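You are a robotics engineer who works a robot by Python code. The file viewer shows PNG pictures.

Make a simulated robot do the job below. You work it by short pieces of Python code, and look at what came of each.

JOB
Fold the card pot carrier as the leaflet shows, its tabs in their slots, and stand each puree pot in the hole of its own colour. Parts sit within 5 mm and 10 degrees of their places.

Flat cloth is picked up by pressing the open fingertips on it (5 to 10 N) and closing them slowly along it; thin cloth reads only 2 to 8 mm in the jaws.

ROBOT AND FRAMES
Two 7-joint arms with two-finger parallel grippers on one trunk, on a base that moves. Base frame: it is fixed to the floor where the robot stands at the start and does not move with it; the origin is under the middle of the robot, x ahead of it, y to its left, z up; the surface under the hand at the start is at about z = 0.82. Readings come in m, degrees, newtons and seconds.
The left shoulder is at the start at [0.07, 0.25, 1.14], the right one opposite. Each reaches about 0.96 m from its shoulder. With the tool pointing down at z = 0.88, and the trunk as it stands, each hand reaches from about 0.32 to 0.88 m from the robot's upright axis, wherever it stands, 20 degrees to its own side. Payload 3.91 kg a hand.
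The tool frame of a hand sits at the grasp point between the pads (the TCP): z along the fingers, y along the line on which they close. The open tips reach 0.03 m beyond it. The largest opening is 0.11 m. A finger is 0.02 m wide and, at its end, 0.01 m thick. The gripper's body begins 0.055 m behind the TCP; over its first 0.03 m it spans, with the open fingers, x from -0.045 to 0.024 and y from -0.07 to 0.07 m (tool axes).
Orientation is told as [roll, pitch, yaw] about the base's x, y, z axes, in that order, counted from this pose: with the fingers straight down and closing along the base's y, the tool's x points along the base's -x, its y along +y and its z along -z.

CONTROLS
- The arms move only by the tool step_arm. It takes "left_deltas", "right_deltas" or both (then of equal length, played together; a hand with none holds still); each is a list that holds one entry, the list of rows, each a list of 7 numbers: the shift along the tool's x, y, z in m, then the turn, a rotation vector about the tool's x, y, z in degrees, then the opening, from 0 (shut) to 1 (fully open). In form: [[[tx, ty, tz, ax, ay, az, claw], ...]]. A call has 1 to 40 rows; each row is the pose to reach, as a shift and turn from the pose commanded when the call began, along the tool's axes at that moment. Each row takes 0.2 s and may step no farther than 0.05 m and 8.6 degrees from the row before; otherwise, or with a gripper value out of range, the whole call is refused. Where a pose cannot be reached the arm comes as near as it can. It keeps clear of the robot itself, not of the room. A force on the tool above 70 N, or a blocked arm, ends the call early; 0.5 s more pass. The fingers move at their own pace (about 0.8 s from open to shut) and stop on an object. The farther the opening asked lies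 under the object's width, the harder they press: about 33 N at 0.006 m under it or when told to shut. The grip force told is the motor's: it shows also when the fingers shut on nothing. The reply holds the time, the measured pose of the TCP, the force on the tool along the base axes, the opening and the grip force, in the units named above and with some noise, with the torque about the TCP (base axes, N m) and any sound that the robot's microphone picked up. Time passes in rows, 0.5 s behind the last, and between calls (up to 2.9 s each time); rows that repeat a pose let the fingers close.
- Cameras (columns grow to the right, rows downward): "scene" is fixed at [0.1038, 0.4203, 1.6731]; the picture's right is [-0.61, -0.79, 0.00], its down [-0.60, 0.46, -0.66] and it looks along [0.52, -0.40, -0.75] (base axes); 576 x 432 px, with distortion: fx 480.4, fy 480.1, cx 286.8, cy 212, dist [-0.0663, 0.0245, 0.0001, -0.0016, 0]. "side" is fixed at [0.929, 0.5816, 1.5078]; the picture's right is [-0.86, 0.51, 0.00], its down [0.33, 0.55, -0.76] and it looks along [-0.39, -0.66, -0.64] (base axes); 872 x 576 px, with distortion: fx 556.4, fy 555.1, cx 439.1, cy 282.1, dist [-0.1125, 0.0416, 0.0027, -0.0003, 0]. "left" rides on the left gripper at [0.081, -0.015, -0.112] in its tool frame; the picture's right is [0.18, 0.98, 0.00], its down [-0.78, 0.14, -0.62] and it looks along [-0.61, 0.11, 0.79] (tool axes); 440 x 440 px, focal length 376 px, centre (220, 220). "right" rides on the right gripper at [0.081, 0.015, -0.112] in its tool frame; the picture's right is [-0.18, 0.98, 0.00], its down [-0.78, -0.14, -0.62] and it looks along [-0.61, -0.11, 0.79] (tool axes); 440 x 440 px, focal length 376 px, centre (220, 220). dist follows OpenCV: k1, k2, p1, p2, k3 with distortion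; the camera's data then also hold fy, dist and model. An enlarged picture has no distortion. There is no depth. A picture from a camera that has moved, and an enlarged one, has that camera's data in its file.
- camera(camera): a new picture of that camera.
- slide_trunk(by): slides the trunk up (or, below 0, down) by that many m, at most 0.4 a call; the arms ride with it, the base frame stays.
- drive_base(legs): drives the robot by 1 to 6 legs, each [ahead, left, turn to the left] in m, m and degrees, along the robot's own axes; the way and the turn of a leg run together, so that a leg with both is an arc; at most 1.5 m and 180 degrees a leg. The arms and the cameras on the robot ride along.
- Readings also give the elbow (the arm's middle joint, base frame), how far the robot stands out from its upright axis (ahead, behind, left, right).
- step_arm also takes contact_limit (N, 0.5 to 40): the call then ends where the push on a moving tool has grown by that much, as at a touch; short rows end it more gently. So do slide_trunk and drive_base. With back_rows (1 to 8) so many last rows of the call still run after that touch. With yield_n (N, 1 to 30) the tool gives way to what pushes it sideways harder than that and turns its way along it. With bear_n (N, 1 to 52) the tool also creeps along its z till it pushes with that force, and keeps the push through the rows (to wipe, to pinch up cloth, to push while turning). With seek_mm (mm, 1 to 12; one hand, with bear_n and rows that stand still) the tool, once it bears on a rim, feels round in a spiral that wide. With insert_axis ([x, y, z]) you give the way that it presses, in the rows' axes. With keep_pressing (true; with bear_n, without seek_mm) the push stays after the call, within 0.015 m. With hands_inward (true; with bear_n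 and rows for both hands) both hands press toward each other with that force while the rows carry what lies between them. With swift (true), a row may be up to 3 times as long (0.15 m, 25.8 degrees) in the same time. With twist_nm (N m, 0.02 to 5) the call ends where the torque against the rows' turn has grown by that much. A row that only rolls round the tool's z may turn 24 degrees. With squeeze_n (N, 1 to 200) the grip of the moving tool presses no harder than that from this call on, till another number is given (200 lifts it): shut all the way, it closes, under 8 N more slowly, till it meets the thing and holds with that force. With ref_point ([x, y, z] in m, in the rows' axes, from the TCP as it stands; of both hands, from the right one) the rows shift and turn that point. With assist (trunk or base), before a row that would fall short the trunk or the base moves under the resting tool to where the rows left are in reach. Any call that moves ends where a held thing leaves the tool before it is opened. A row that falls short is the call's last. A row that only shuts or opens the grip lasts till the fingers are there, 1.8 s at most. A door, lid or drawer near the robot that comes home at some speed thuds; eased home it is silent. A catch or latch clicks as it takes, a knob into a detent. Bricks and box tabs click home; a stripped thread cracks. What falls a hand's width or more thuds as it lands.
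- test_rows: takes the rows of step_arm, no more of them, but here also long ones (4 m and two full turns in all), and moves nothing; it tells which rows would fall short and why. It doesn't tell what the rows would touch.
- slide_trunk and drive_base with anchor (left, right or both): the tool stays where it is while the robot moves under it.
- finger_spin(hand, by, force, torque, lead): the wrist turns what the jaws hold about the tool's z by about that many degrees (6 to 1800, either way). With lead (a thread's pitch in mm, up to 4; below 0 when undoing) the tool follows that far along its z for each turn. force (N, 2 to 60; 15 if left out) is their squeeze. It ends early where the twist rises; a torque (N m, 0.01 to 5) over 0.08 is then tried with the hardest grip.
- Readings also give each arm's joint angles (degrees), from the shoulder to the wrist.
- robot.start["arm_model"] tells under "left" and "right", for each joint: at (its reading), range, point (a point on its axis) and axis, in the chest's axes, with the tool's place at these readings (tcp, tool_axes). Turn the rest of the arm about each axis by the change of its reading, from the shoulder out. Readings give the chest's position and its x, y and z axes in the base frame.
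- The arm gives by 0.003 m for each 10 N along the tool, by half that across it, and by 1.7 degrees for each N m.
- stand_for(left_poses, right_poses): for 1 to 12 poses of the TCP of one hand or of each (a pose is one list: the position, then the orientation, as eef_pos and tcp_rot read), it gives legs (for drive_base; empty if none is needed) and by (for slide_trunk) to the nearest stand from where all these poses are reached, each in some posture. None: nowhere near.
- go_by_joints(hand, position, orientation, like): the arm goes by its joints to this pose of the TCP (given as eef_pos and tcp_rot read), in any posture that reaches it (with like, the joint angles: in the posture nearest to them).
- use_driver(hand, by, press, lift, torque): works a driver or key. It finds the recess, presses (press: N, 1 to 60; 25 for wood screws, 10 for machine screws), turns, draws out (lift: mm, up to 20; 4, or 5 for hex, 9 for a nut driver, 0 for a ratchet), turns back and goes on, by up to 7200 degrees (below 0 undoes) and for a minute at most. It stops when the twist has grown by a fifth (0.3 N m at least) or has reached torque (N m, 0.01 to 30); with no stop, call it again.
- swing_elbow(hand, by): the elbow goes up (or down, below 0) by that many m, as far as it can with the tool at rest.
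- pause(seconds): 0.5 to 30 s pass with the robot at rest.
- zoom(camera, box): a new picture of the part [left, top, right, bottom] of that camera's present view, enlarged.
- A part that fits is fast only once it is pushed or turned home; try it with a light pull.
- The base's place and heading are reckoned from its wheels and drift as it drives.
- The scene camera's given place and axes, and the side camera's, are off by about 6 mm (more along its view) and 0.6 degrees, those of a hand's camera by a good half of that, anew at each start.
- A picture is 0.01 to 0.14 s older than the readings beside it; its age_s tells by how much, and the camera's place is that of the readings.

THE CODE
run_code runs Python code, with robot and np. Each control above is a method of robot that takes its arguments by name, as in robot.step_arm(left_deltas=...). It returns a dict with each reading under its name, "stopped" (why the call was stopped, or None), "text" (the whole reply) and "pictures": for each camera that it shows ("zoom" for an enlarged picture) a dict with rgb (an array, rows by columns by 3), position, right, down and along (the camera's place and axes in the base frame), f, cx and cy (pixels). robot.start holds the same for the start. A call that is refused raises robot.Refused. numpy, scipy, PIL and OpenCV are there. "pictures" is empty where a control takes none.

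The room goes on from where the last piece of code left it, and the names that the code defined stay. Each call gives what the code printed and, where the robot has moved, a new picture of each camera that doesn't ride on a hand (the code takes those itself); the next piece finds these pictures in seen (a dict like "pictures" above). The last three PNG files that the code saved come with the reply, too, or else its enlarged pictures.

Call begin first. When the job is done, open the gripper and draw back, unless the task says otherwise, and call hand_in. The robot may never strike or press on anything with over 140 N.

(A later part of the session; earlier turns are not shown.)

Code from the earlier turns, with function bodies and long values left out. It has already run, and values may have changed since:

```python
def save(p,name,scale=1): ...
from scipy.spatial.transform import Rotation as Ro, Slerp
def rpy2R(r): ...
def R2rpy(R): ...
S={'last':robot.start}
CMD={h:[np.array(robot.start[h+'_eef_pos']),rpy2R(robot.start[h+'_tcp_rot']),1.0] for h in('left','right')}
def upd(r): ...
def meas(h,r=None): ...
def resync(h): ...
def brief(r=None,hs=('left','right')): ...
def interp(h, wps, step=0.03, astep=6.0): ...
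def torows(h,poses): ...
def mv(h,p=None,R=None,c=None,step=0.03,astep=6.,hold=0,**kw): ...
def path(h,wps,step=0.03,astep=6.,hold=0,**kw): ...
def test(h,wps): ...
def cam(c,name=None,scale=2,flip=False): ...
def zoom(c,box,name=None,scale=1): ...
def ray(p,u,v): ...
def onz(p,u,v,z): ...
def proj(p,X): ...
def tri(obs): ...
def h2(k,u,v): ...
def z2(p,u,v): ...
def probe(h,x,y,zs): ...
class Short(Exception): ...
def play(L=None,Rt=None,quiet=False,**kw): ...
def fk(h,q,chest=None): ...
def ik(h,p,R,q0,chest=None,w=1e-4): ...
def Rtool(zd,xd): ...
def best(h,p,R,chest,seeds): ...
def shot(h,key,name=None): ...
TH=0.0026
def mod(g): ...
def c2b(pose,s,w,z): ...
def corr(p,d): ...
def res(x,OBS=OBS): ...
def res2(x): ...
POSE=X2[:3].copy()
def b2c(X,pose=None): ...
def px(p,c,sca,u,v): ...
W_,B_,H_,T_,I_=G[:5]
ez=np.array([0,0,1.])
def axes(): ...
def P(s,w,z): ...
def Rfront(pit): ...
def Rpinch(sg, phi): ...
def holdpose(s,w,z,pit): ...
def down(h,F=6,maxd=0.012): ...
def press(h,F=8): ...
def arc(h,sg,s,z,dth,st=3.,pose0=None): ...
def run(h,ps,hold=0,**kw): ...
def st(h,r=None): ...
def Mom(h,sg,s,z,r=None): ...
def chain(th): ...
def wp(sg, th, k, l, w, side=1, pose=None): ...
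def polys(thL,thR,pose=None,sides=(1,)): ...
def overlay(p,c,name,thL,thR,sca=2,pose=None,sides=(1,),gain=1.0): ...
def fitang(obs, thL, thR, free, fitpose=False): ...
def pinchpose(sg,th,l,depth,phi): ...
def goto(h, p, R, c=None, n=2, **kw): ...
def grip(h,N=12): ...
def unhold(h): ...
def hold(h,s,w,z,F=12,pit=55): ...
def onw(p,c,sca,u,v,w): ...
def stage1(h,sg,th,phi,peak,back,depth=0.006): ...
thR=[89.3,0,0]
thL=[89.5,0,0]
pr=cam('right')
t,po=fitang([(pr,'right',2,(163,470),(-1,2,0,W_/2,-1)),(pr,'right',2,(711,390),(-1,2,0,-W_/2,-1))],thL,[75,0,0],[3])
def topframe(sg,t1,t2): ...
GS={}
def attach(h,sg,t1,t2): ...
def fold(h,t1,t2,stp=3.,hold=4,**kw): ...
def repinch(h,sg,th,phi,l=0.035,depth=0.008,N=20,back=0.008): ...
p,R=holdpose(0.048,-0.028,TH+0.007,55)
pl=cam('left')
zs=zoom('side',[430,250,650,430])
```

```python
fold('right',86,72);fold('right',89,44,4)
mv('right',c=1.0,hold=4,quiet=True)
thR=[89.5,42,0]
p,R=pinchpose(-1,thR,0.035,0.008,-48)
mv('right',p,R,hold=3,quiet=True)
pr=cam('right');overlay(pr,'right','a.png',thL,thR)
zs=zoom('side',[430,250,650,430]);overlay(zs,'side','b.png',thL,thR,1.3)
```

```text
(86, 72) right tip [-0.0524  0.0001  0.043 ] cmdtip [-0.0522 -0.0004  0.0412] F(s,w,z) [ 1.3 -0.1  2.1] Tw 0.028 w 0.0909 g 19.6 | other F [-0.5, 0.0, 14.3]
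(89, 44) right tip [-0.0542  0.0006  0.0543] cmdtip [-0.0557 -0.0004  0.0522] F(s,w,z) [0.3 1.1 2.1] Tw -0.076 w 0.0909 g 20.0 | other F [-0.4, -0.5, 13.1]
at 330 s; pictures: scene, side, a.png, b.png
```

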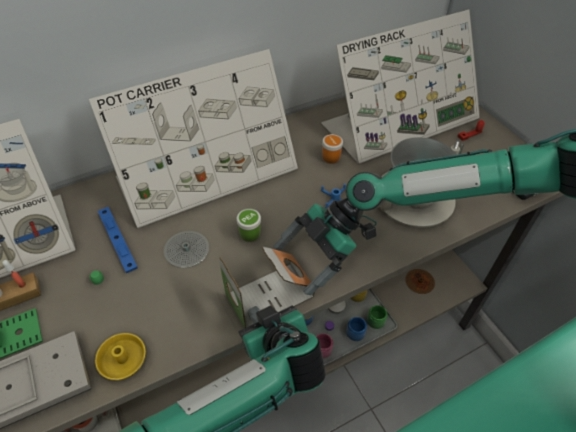

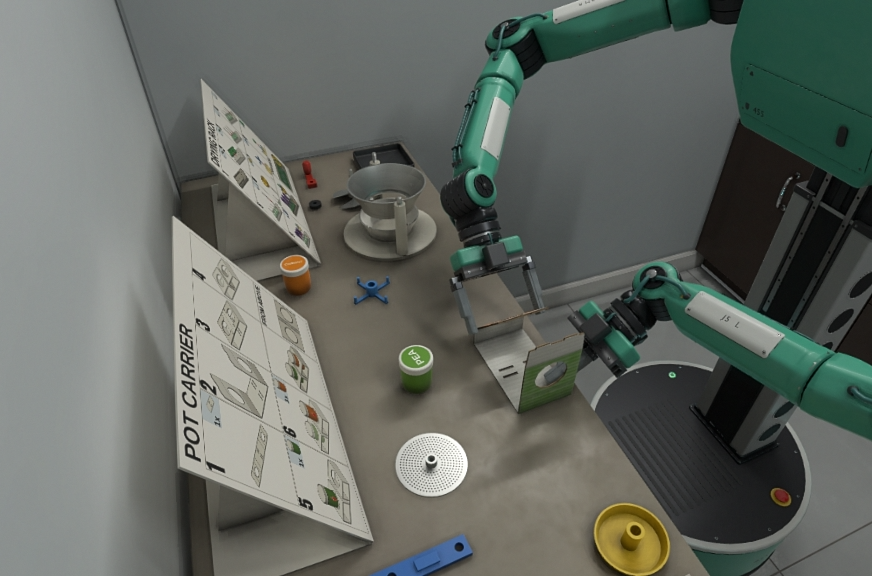

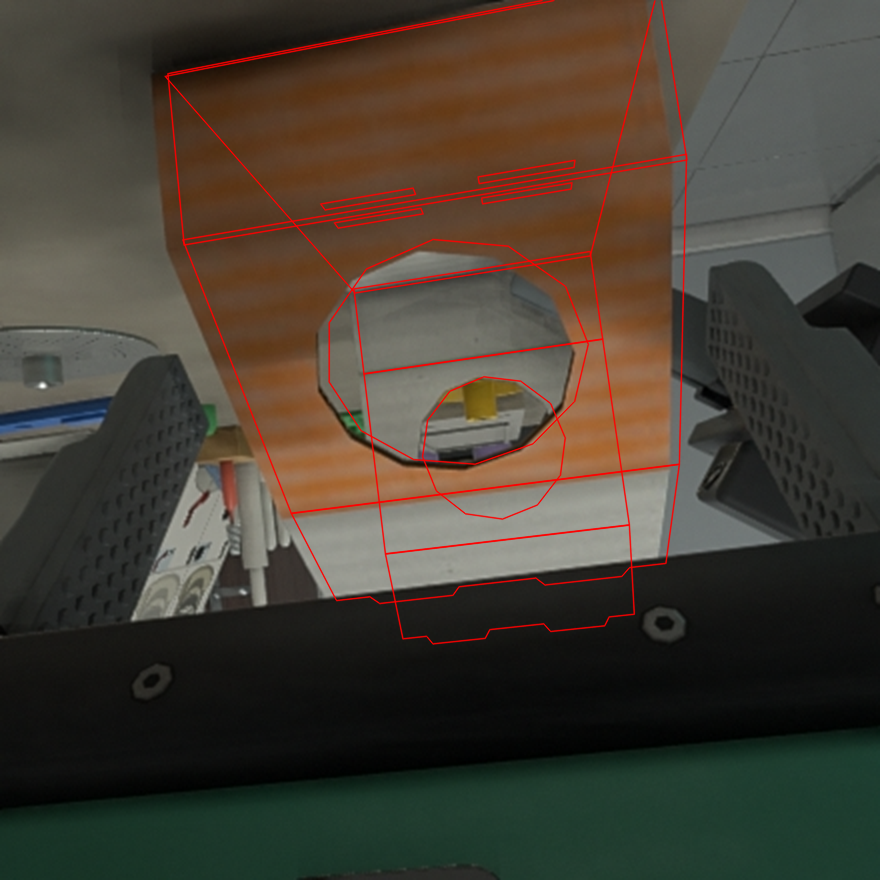

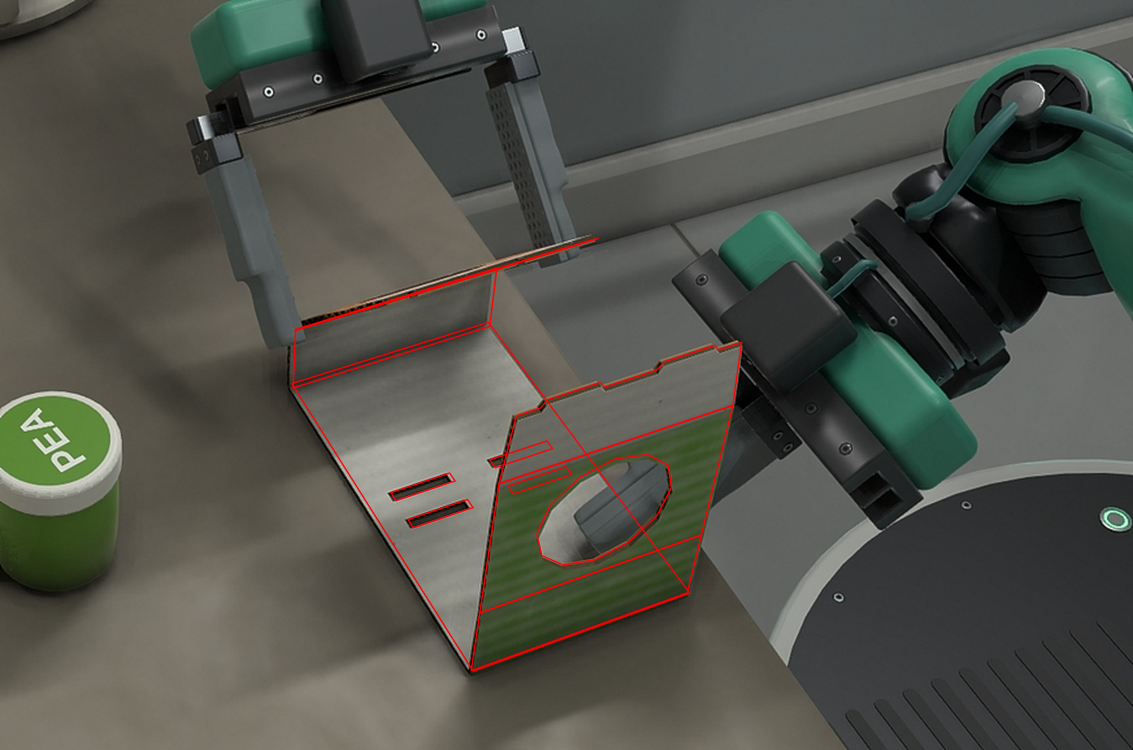

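```python
POSE[:2]+=0.0008*axes()[1][:2]
repinch('right',-1,thR,-46,l=0.04,N=22)
fold('right',84,75);fold('right',79,100);fold('right',78,116)
pl=cam('left');overlay(pl,'left','a.png',thL,[78,116,0],gain=1.4)
zs=zoom('side',[430,250,650,430]);overlay(zs,'side','b.png',thL,[78,116,0],1.3)
fold('right',88,77,4)
zs=zoom('side',[430,250,650,430]);overlay(zs,'side','c.png',thL,[88,77,0],1.3)
```

```text
right tip [-0.0462  0.0009  0.059 ] cmdtip [-0.0455 -0.0006  0.0586] F(s,w,z) [0.6 1.2 0.9] Tw -0.034 w 0.0909 g 19.2 | other F [-0.1, 0.5, 14.5]
[63.4, 36.7, -93.8, 87.3, 111.6, -38.1, -63.1]
(84, 75) right tip [-0.0404  0.0006  0.0412] cmdtip [-0.0414 -0.0006  0.041 ] F(s,w,z) [ 1.7 -0.6  0.4] Tw 0.164 w 0.0909 g 20.0 | other F [-0.6, 0.4, 14.3]
(79, 100) right tip [-0.043   0.0011  0.0273] cmdtip [-0.0445 -0.0006  0.0268] F(s,w,z) [ 1.  -1.3  0.1] Tw 0.156 w 0.0909 g 19.7 | other F [0.2, -0.2, 13.1]
(78, 116) right tip [-0.0478  0.001   0.0168] cmdtip [-0.0483 -0.0006  0.0169] F(s,w,z) [3.1 0.3 0.2] Tw 0.212 w 0.0909 g 19.5 | other F [0.0, -0.5, 13.6]
(88, 77) right tip [-0.0388  0.0006  0.0366] cmdtip [-0.0386 -0.0006  0.0371] F(s,w,z) [-1.1  1.   0.2] Tw -0.014 w 0.0909 g 19.9 | other F [0.0, 0.6, 13.9]
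at 347 s; pictures: scene, side, a.png, b.png, c.png
```

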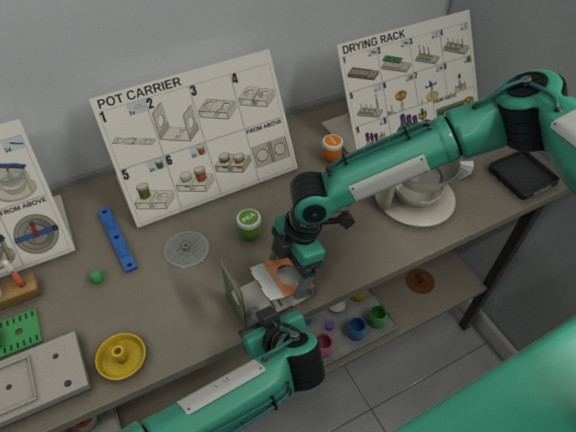

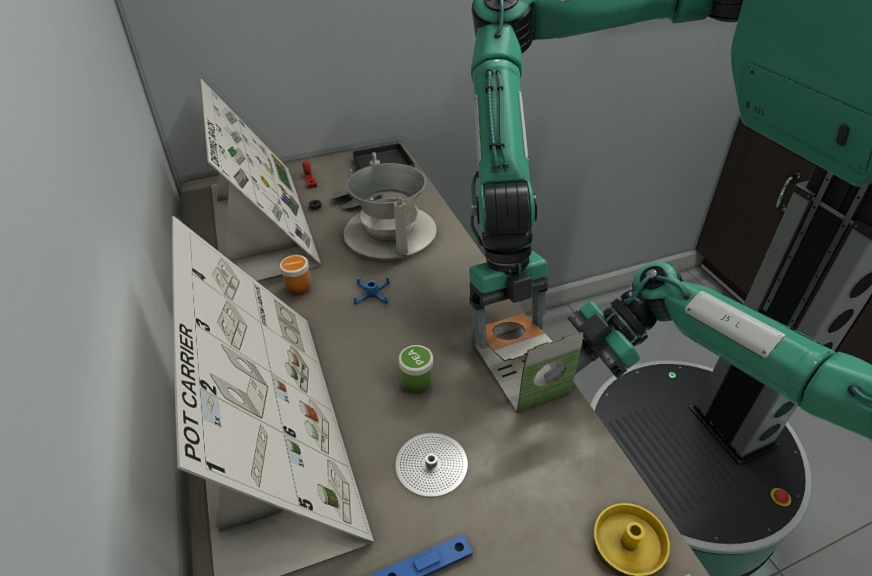

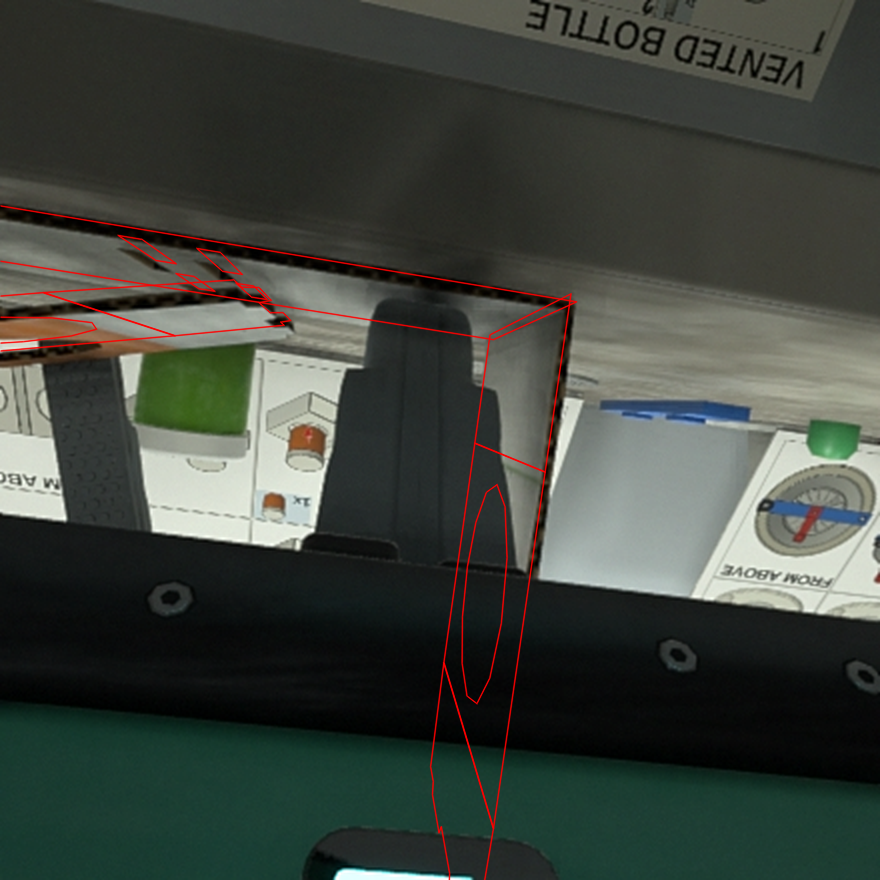

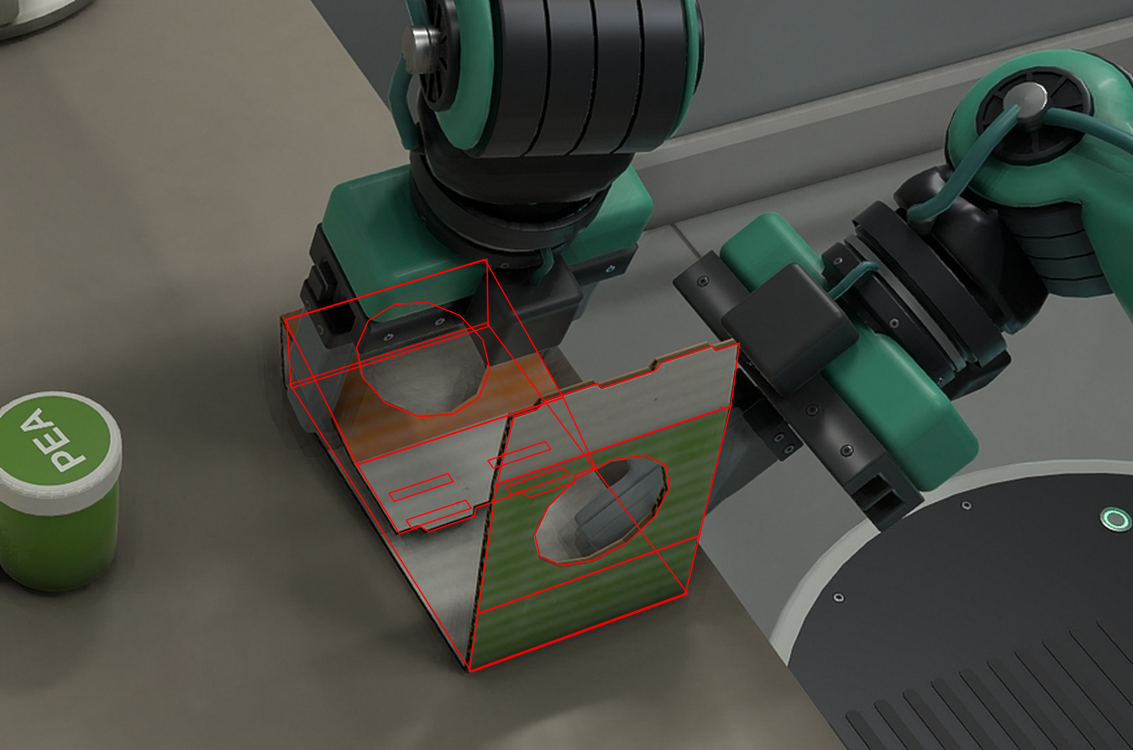

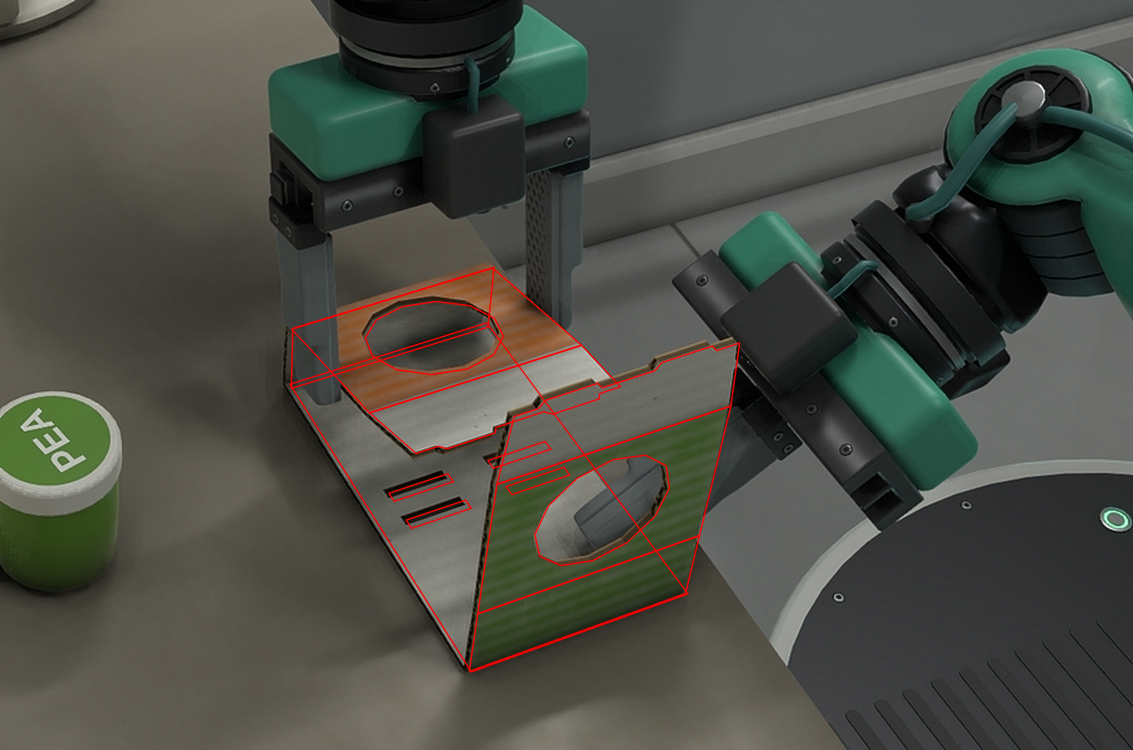

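```python
fold('right',87,72)
def pushpose(sg,t1,t2,t3,w=-0.024,l=0.029,lead=12):
    es,ew=axes(); Ps,_=chain([t1,t2,0]); a=np.radians(t1+t2+t3); b=a+np.radians(lead)
    d=np.array([np.cos(a),np.sin(a)]); n=np.array([-d[1],d[0]]); f=np.array([np.cos(b),np.sin(b)]); m=np.array([-f[1],f[0]])
    c=Ps[2]+0.035*d-TH/2*n-(0.035-l)*f-0.0098*m
    R=Rtool(ew,sg*es*m[0]+ez*m[1]); return P(sg*c[0],w,c[1])-0.03*ew,R
unhold('left')
p,R=pushpose(-1,87,72,-10,w=-0.085)
wps=[(p,R,0)]+[(*pushpose(-1,87,72,t3),0) for t3 in(-10,20,50,80,110,125)]
r=test('left',wps)
for w_ in wps: print(b2c(w_[0]))
```

```text
(87, 72) right tip [-0.0375  0.0012  0.0419] cmdtip [-0.0396 -0.0006  0.0412] F(s,w,z) [-0.2 -0.2  0.1] Tw 0.035 w 0.0909 g 19.3 | other F [-0.1, 0.0, 13.0]
left hand would fall short: row 6, 7 (row 6: joint 7 at its end (1 is at the shoulder); short by 0.015 m and 27.0 degrees; another posture of the arm reaches the last pose; with assist the robot looks for a place from which the rows are in reach)
[ 0.0065 -0.115   0.0862]
[ 0.0065 -0.054   0.0862]
[ 0.0169 -0.054   0.0725]
[ 0.0191 -0.054   0.0553]
[ 0.0124 -0.054   0.0393]
[-0.0013 -0.054   0.0288]
[-0.0098 -0.054   0.0266]
at 350 s; pictures: scene, side
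```

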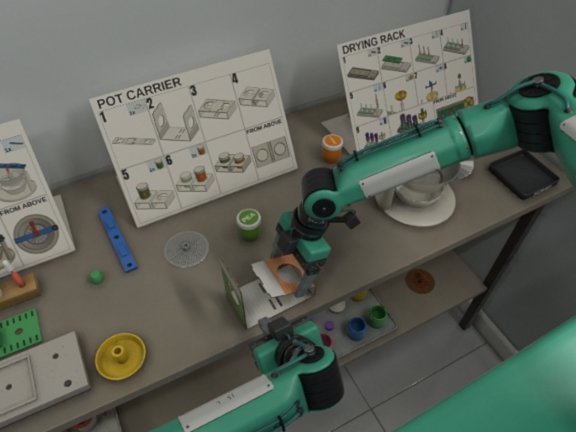

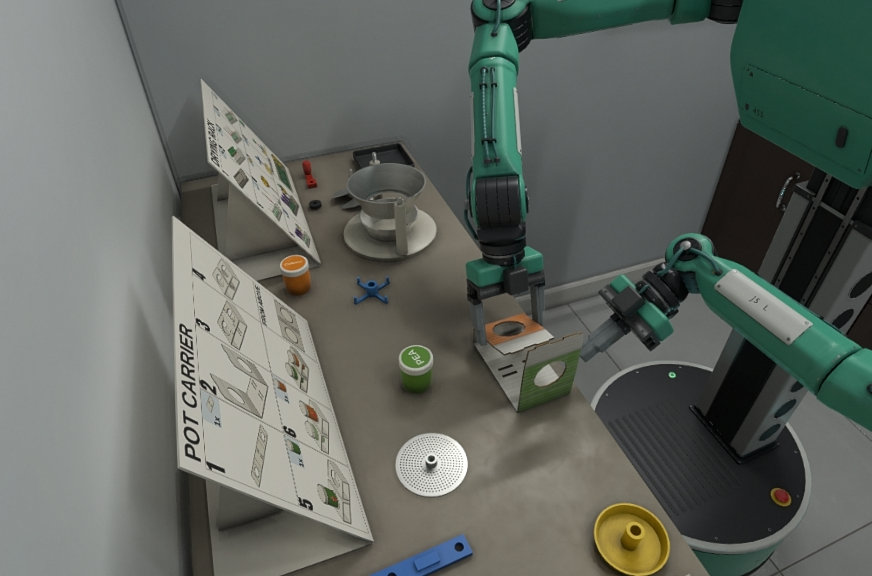

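```python
_pp=pushpose
FLIP=np.diag([-1.,-1,1])
def pushpose(*a,**k):
    p,R=_pp(*a,**k); return p,R@FLIP
p,R=_pp(-1,87,72,-10,w=-0.10)
Rz=lambda a: Ro.from_rotvec([0,0,np.radians(a)]).as_matrix()
mv('left',p,R,quiet=True); print(S['last']['left_joint angles'],S['last']['left_elbow'])
q=np.array(S['last']['left_joint angles']); q2=q.copy(); q2[6]-=10
sgn=np.sign(Ro.from_matrix(fk('left',q)[1].T@fk('left',q2)[1]).as_rotvec()[2]); print(sgn)
path('left',[(p,R@Rz(sgn*90),0),(p,R@Rz(sgn*180),0)],astep=8,quiet=True); print(S['last']['left_joint angles'],S['last']['left_elbow'])
test('left',[(*pushpose(-1,87,72,t3),0) for t3 in(-10,20,50,80,110,125)])
goto('left',*pushpose(-1,87,72,-14,w=-0.06))
thR=[87,72,0]
pl=cam('left');overlay(pl,'left','a.png',thL,thR)
zs=zoom('side',[430,250,650,430]);overlay(zs,'side','b.png',thL,thR,1.3)
brief()
```

```text
[38.5, 18.1, -106.7, 102.8, -53.9, -100.7, 85.1] [0.3145, 0.5218, 1.0096]
1.0
[39.2, 17.9, -107.6, 102.5, -53.3, -101.2, -94.4] [0.3191, 0.5241, 1.0148]
every row is in reach
left t 360.4 p [0.4364, 0.152, 0.9076] rot [-88.6, 66.7, 83.3] F [-0.4, 0.1, -0.3] T [0.01, 0.02, 0.04] w 0.0 g 19.6
right t 360.4 p [0.5204, 0.0875, 0.8905] rot [-0.1, -18.2, 81.9] F [0.1, 0.3, -0.4] T [-0.01, -0.01, 0.01] w 0.0909 g 19.4
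at 360 s; pictures: scene, side, a.png, b.png
```

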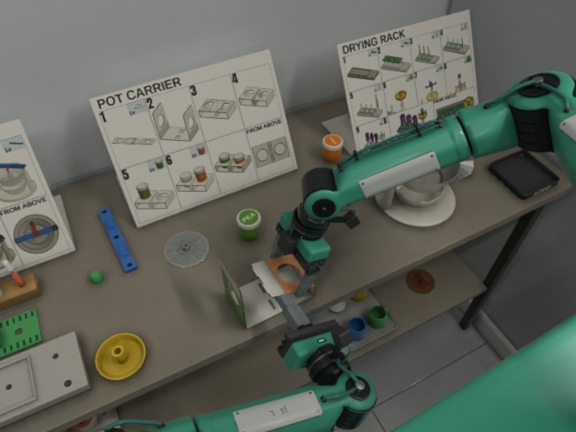

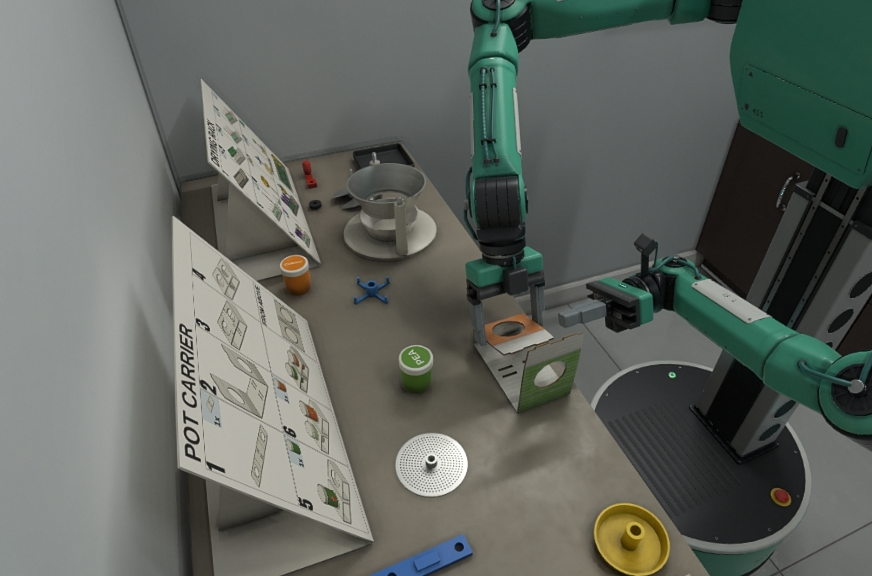

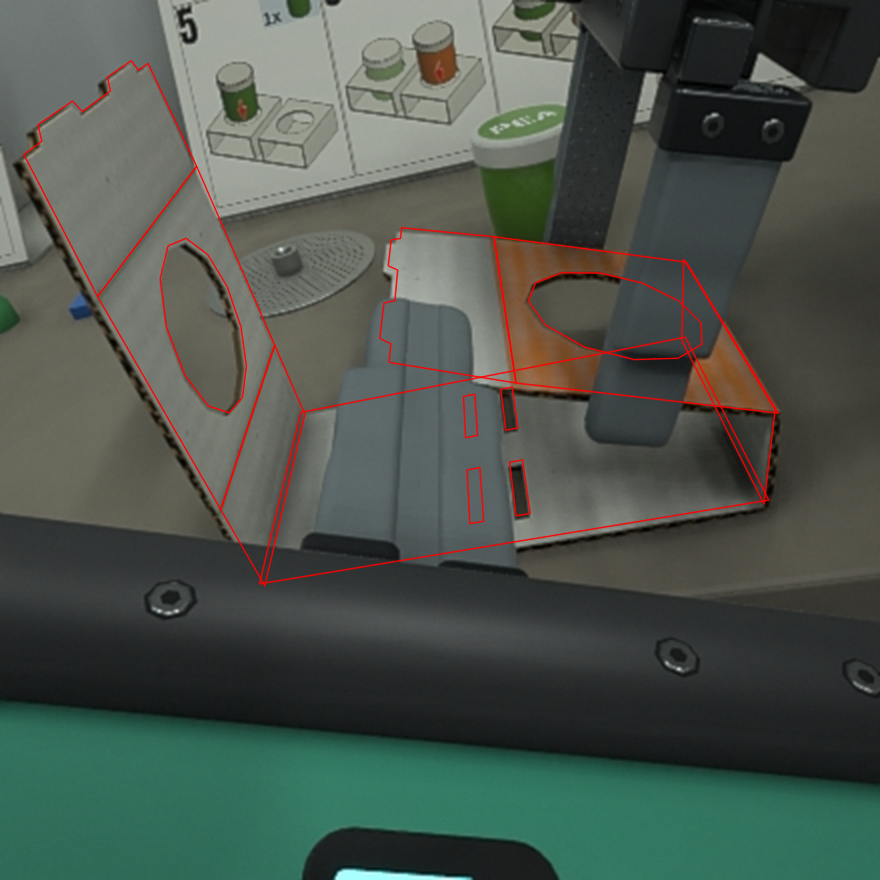

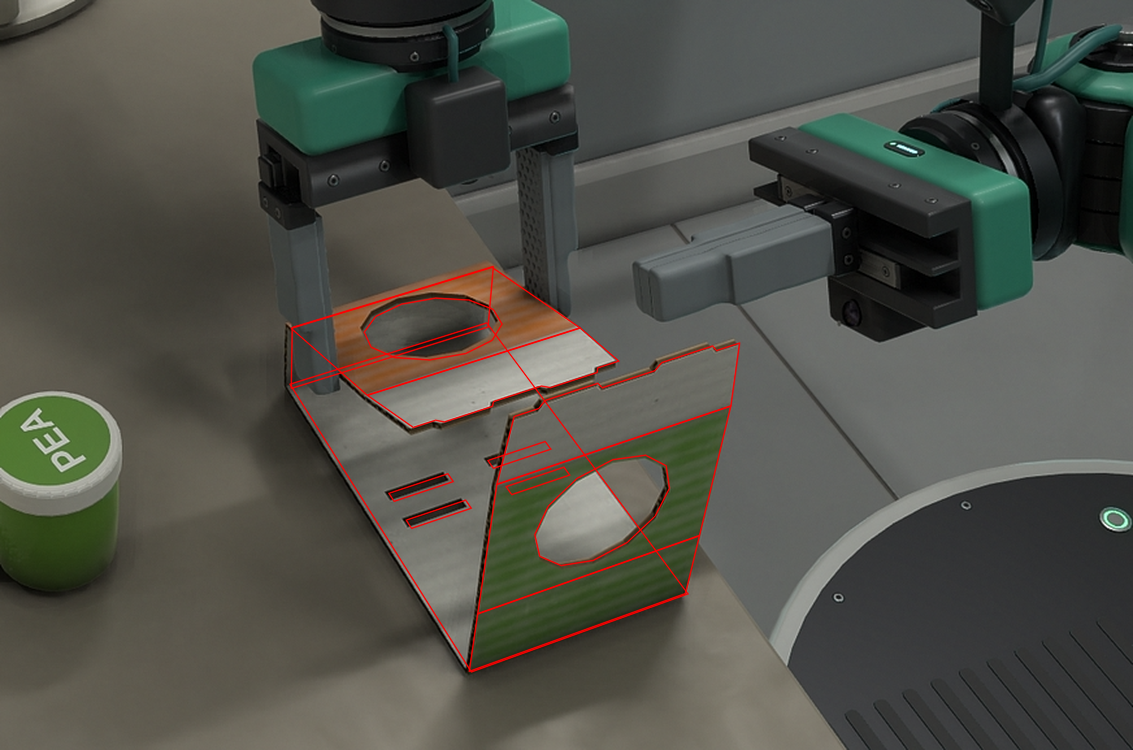

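```python
def sweep(h,sg,t1,t2,a,b,off,stp=4,hold=3,**k):
    n=max(1,int(np.ceil(abs(b-a)/stp))); ps=[]
    for t3 in np.linspace(a,b,n+1)[1:]:
        p,R=pushpose(sg,t1,t2,t3,**k); ps.append((p+off,R,0.0))
    run(h,ps,hold=hold,quiet=True); print(b,end=' '); st(h)
p,R=pushpose(-1,87,72,-14); goto('left',p,R,step=0.01); off=CMD['left'][0]-p; st('left')
sweep('left',-1,87,72,-14,20,off); sweep('left',-1,87,72,20,55,off)
thR=[87,72,55]
pl=cam('left');overlay(pl,'left','a.png',thL,thR)
zs=zoom('side',[430,250,650,430]);overlay(zs,'side','b.png',thL,thR,1.3)
```

```text
left tip [ 0.0052 -0.0244  0.0862] cmdtip [ 0.0045 -0.0248  0.0931] F(s,w,z) [ 0.2  0.1 -1.4] Tw -0.016 w 0.0 g 19.7 | other F [0.7, 0.0, -0.6]
20 left tip [ 0.017  -0.0252  0.0729] cmdtip [ 0.0168 -0.0248  0.078 ] F(s,w,z) [0.4 0.9 1.5] Tw 0.051 w 0.0 g 19.0 | other F [0.1, -0.9, 0.4]
55 left tip [ 0.0184 -0.025   0.0527] cmdtip [ 0.0185 -0.0248  0.0579] F(s,w,z) [1.7 1.8 1.1] Tw 0.009 w 0.0 g 19.4 | other F [-1.6, -1.4, -0.6]
at 369 s; pictures: scene, side, a.png, b.png
```

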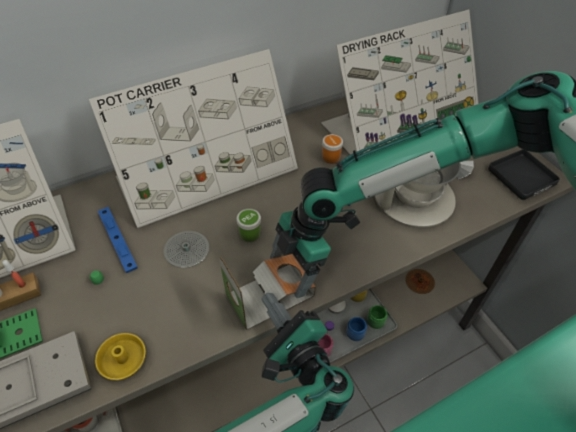

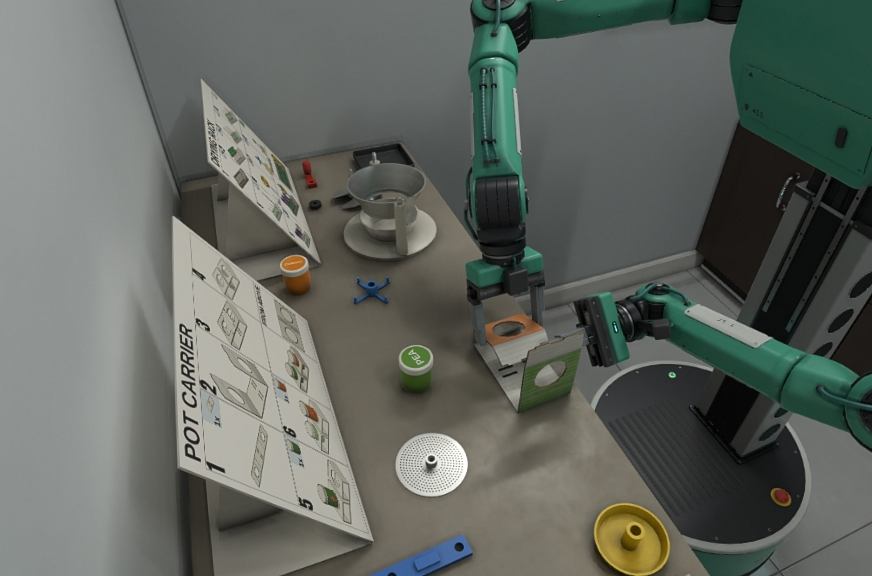

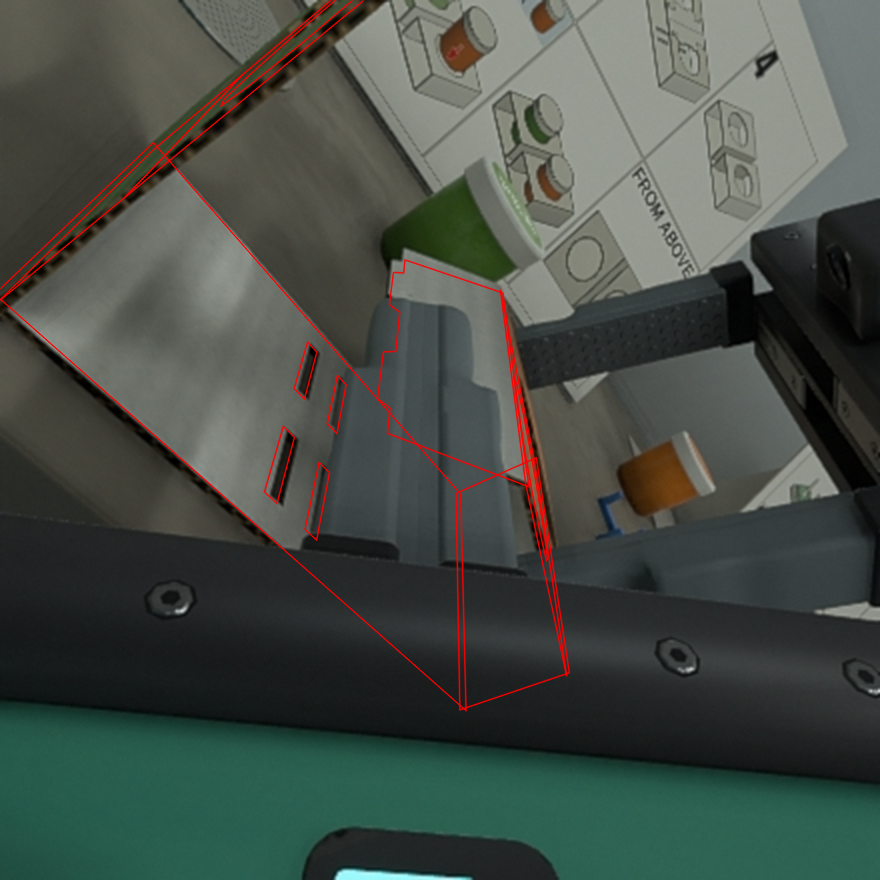

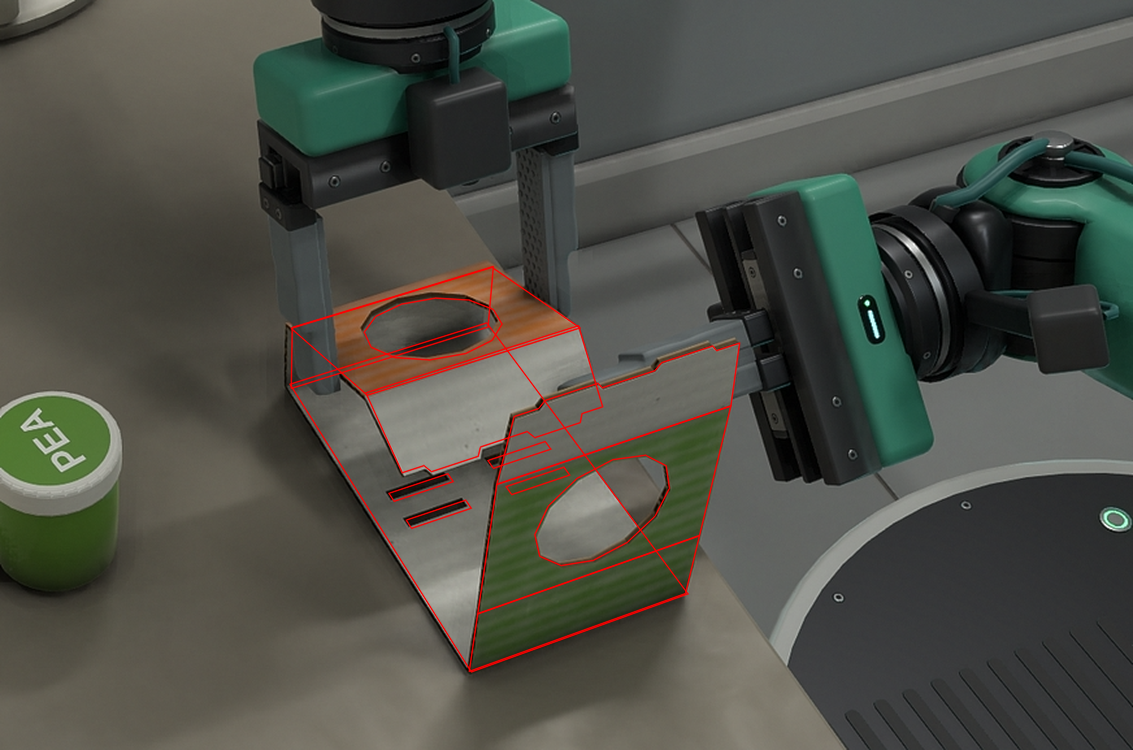

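```python
sweep('left',-1,87,72,55,95,off); sweep('left',-1,87,72,95,128,off)
thR=[87,72,125]
pl=cam('left');overlay(pl,'left','a.png',thL,thR)
sweep('left',-1,87,72,128,70,off,stp=5)
es,ew=axes()
mv('left',CMD['left'][0]-0.04*ew,hold=3,quiet=True)
thR=[87,72,85]
pl=cam('left');overlay(pl,'left','b.png',thL,thR)
zs=zoom('side',[460,300,600,410]);overlay(zs,'side','c.png',thL,thR,1.3)
```

```text
95 left tip [ 0.0074 -0.0258  0.0326] cmdtip [ 0.0062 -0.0248  0.0387] F(s,w,z) [1.2 0.7 0.2] Tw 0.013 w 0.0 g 19.1 | other F [-0.9, -1.6, -0.2]
128 left tip [-0.0108 -0.0254  0.0256] cmdtip [-0.0116 -0.0248  0.0319] F(s,w,z) [ 2.2  0.7 -0.8] Tw 0.034 w 0.0 g 19.2 | other F [-0.2, -1.8, 0.5]
70 left tip [ 0.0159 -0.0259  0.0427] cmdtip [ 0.0155 -0.0248  0.0497] F(s,w,z) [-0.8 -0.3  0.3] Tw 0.034 w 0.0 g 19.4 | other F [0.3, 0.8, 0.4]
at 378 s; pictures: scene, side, a.png, b.png, c.png
```

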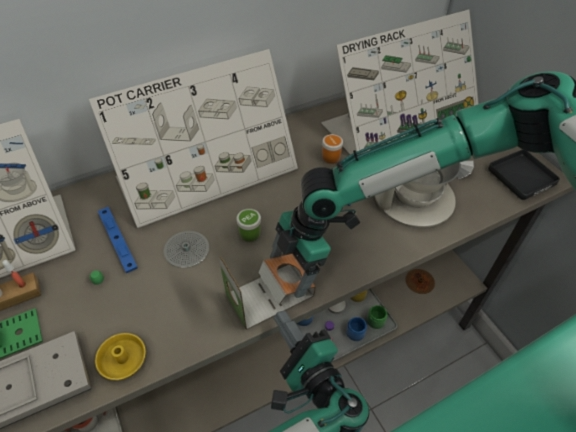

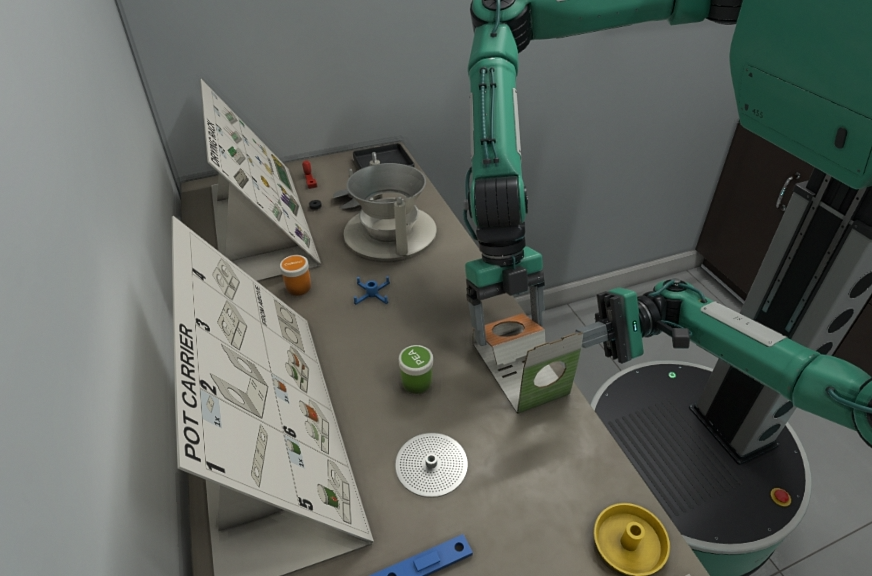

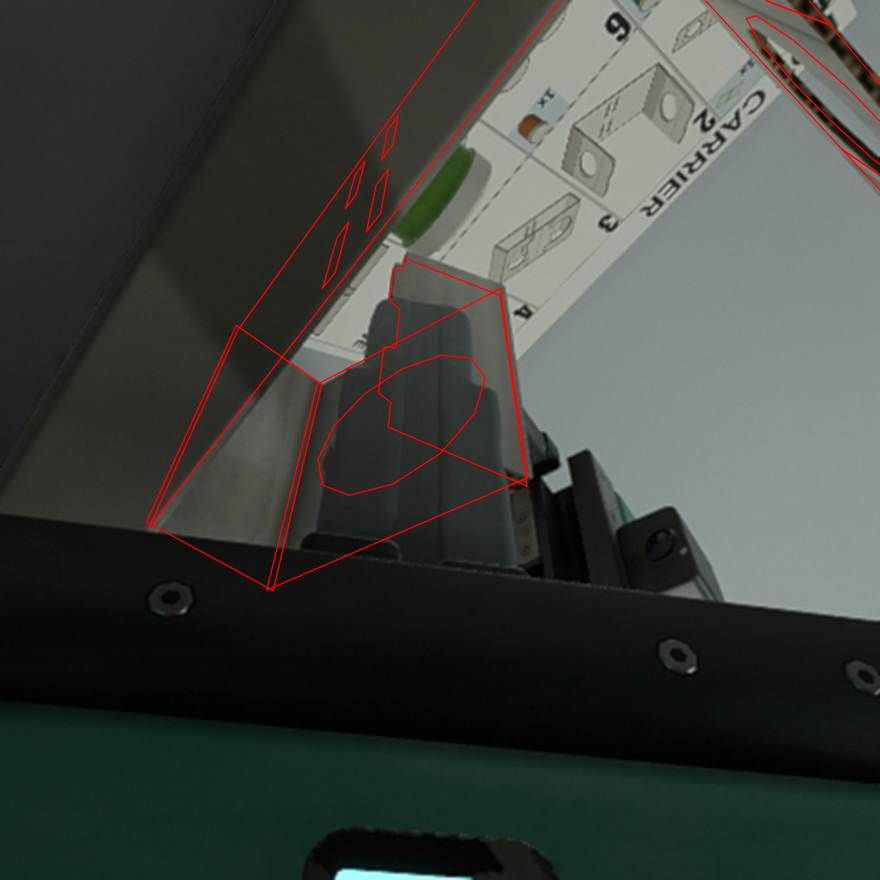

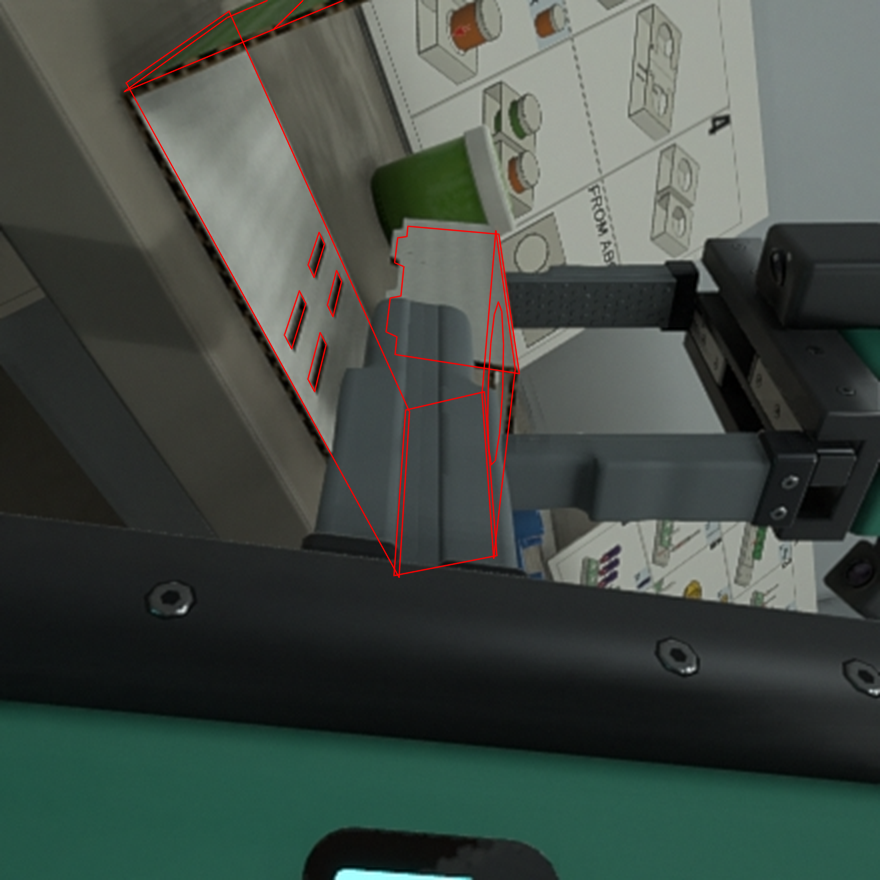

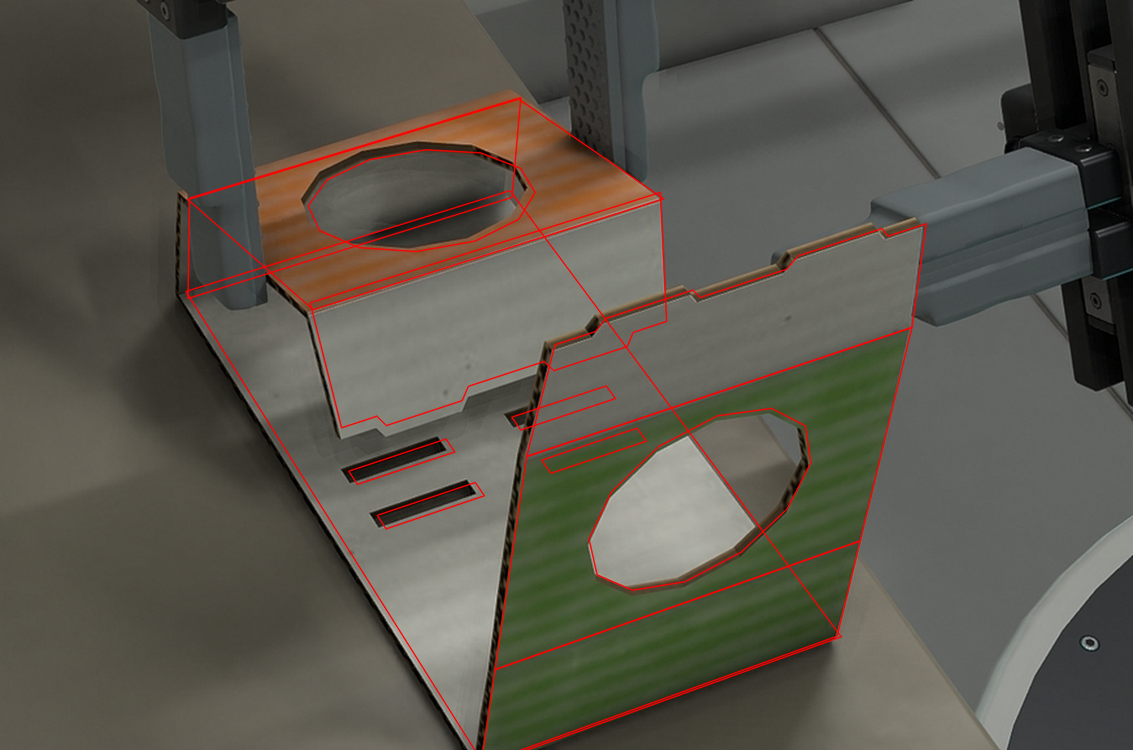

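```python
mv('left',CMD['left'][0]-0.045*ew+[0,0,0.01],hold=2,quiet=True); resync('left')
p,R=holdpose(0.028,-0.028,TH+0.008,55)
mv('left',p-0.06*ew+[0,0,0.04],R,0.0,quiet=True); print(S['last']['left_joint angles'])
hold('left',0.028,-0.028,TH,12)
pl=cam('left');overlay(pl,'left','a.png',thL,thR,gain=1.4)
zl=zoom('left',[80,110,200,230]); save(zl,'b.png',2)
zs=zoom('side',[470,320,560,390]);save(zs,'c.png',1.3)
```

```text
[6.8, 15.3, -56.0, 114.2, -33.0, -76.0, 60.4]
left t 390.9 p [0.4847, 0.1663, 0.8478] rot [-0.2, -55.8, -8.3] F [-0.1, 0.1, 13.0] T [-0.03, -0.23, 0.02] w 0.0 g 19.2
chest axes: [[0.9872, -0.1596, -0.0026], [0.1596, 0.9872, 0.0004], [0.0025, -0.0008, 1.0]]
at 391 s; pictures: scene, side, a.png, b.png, c.png
```

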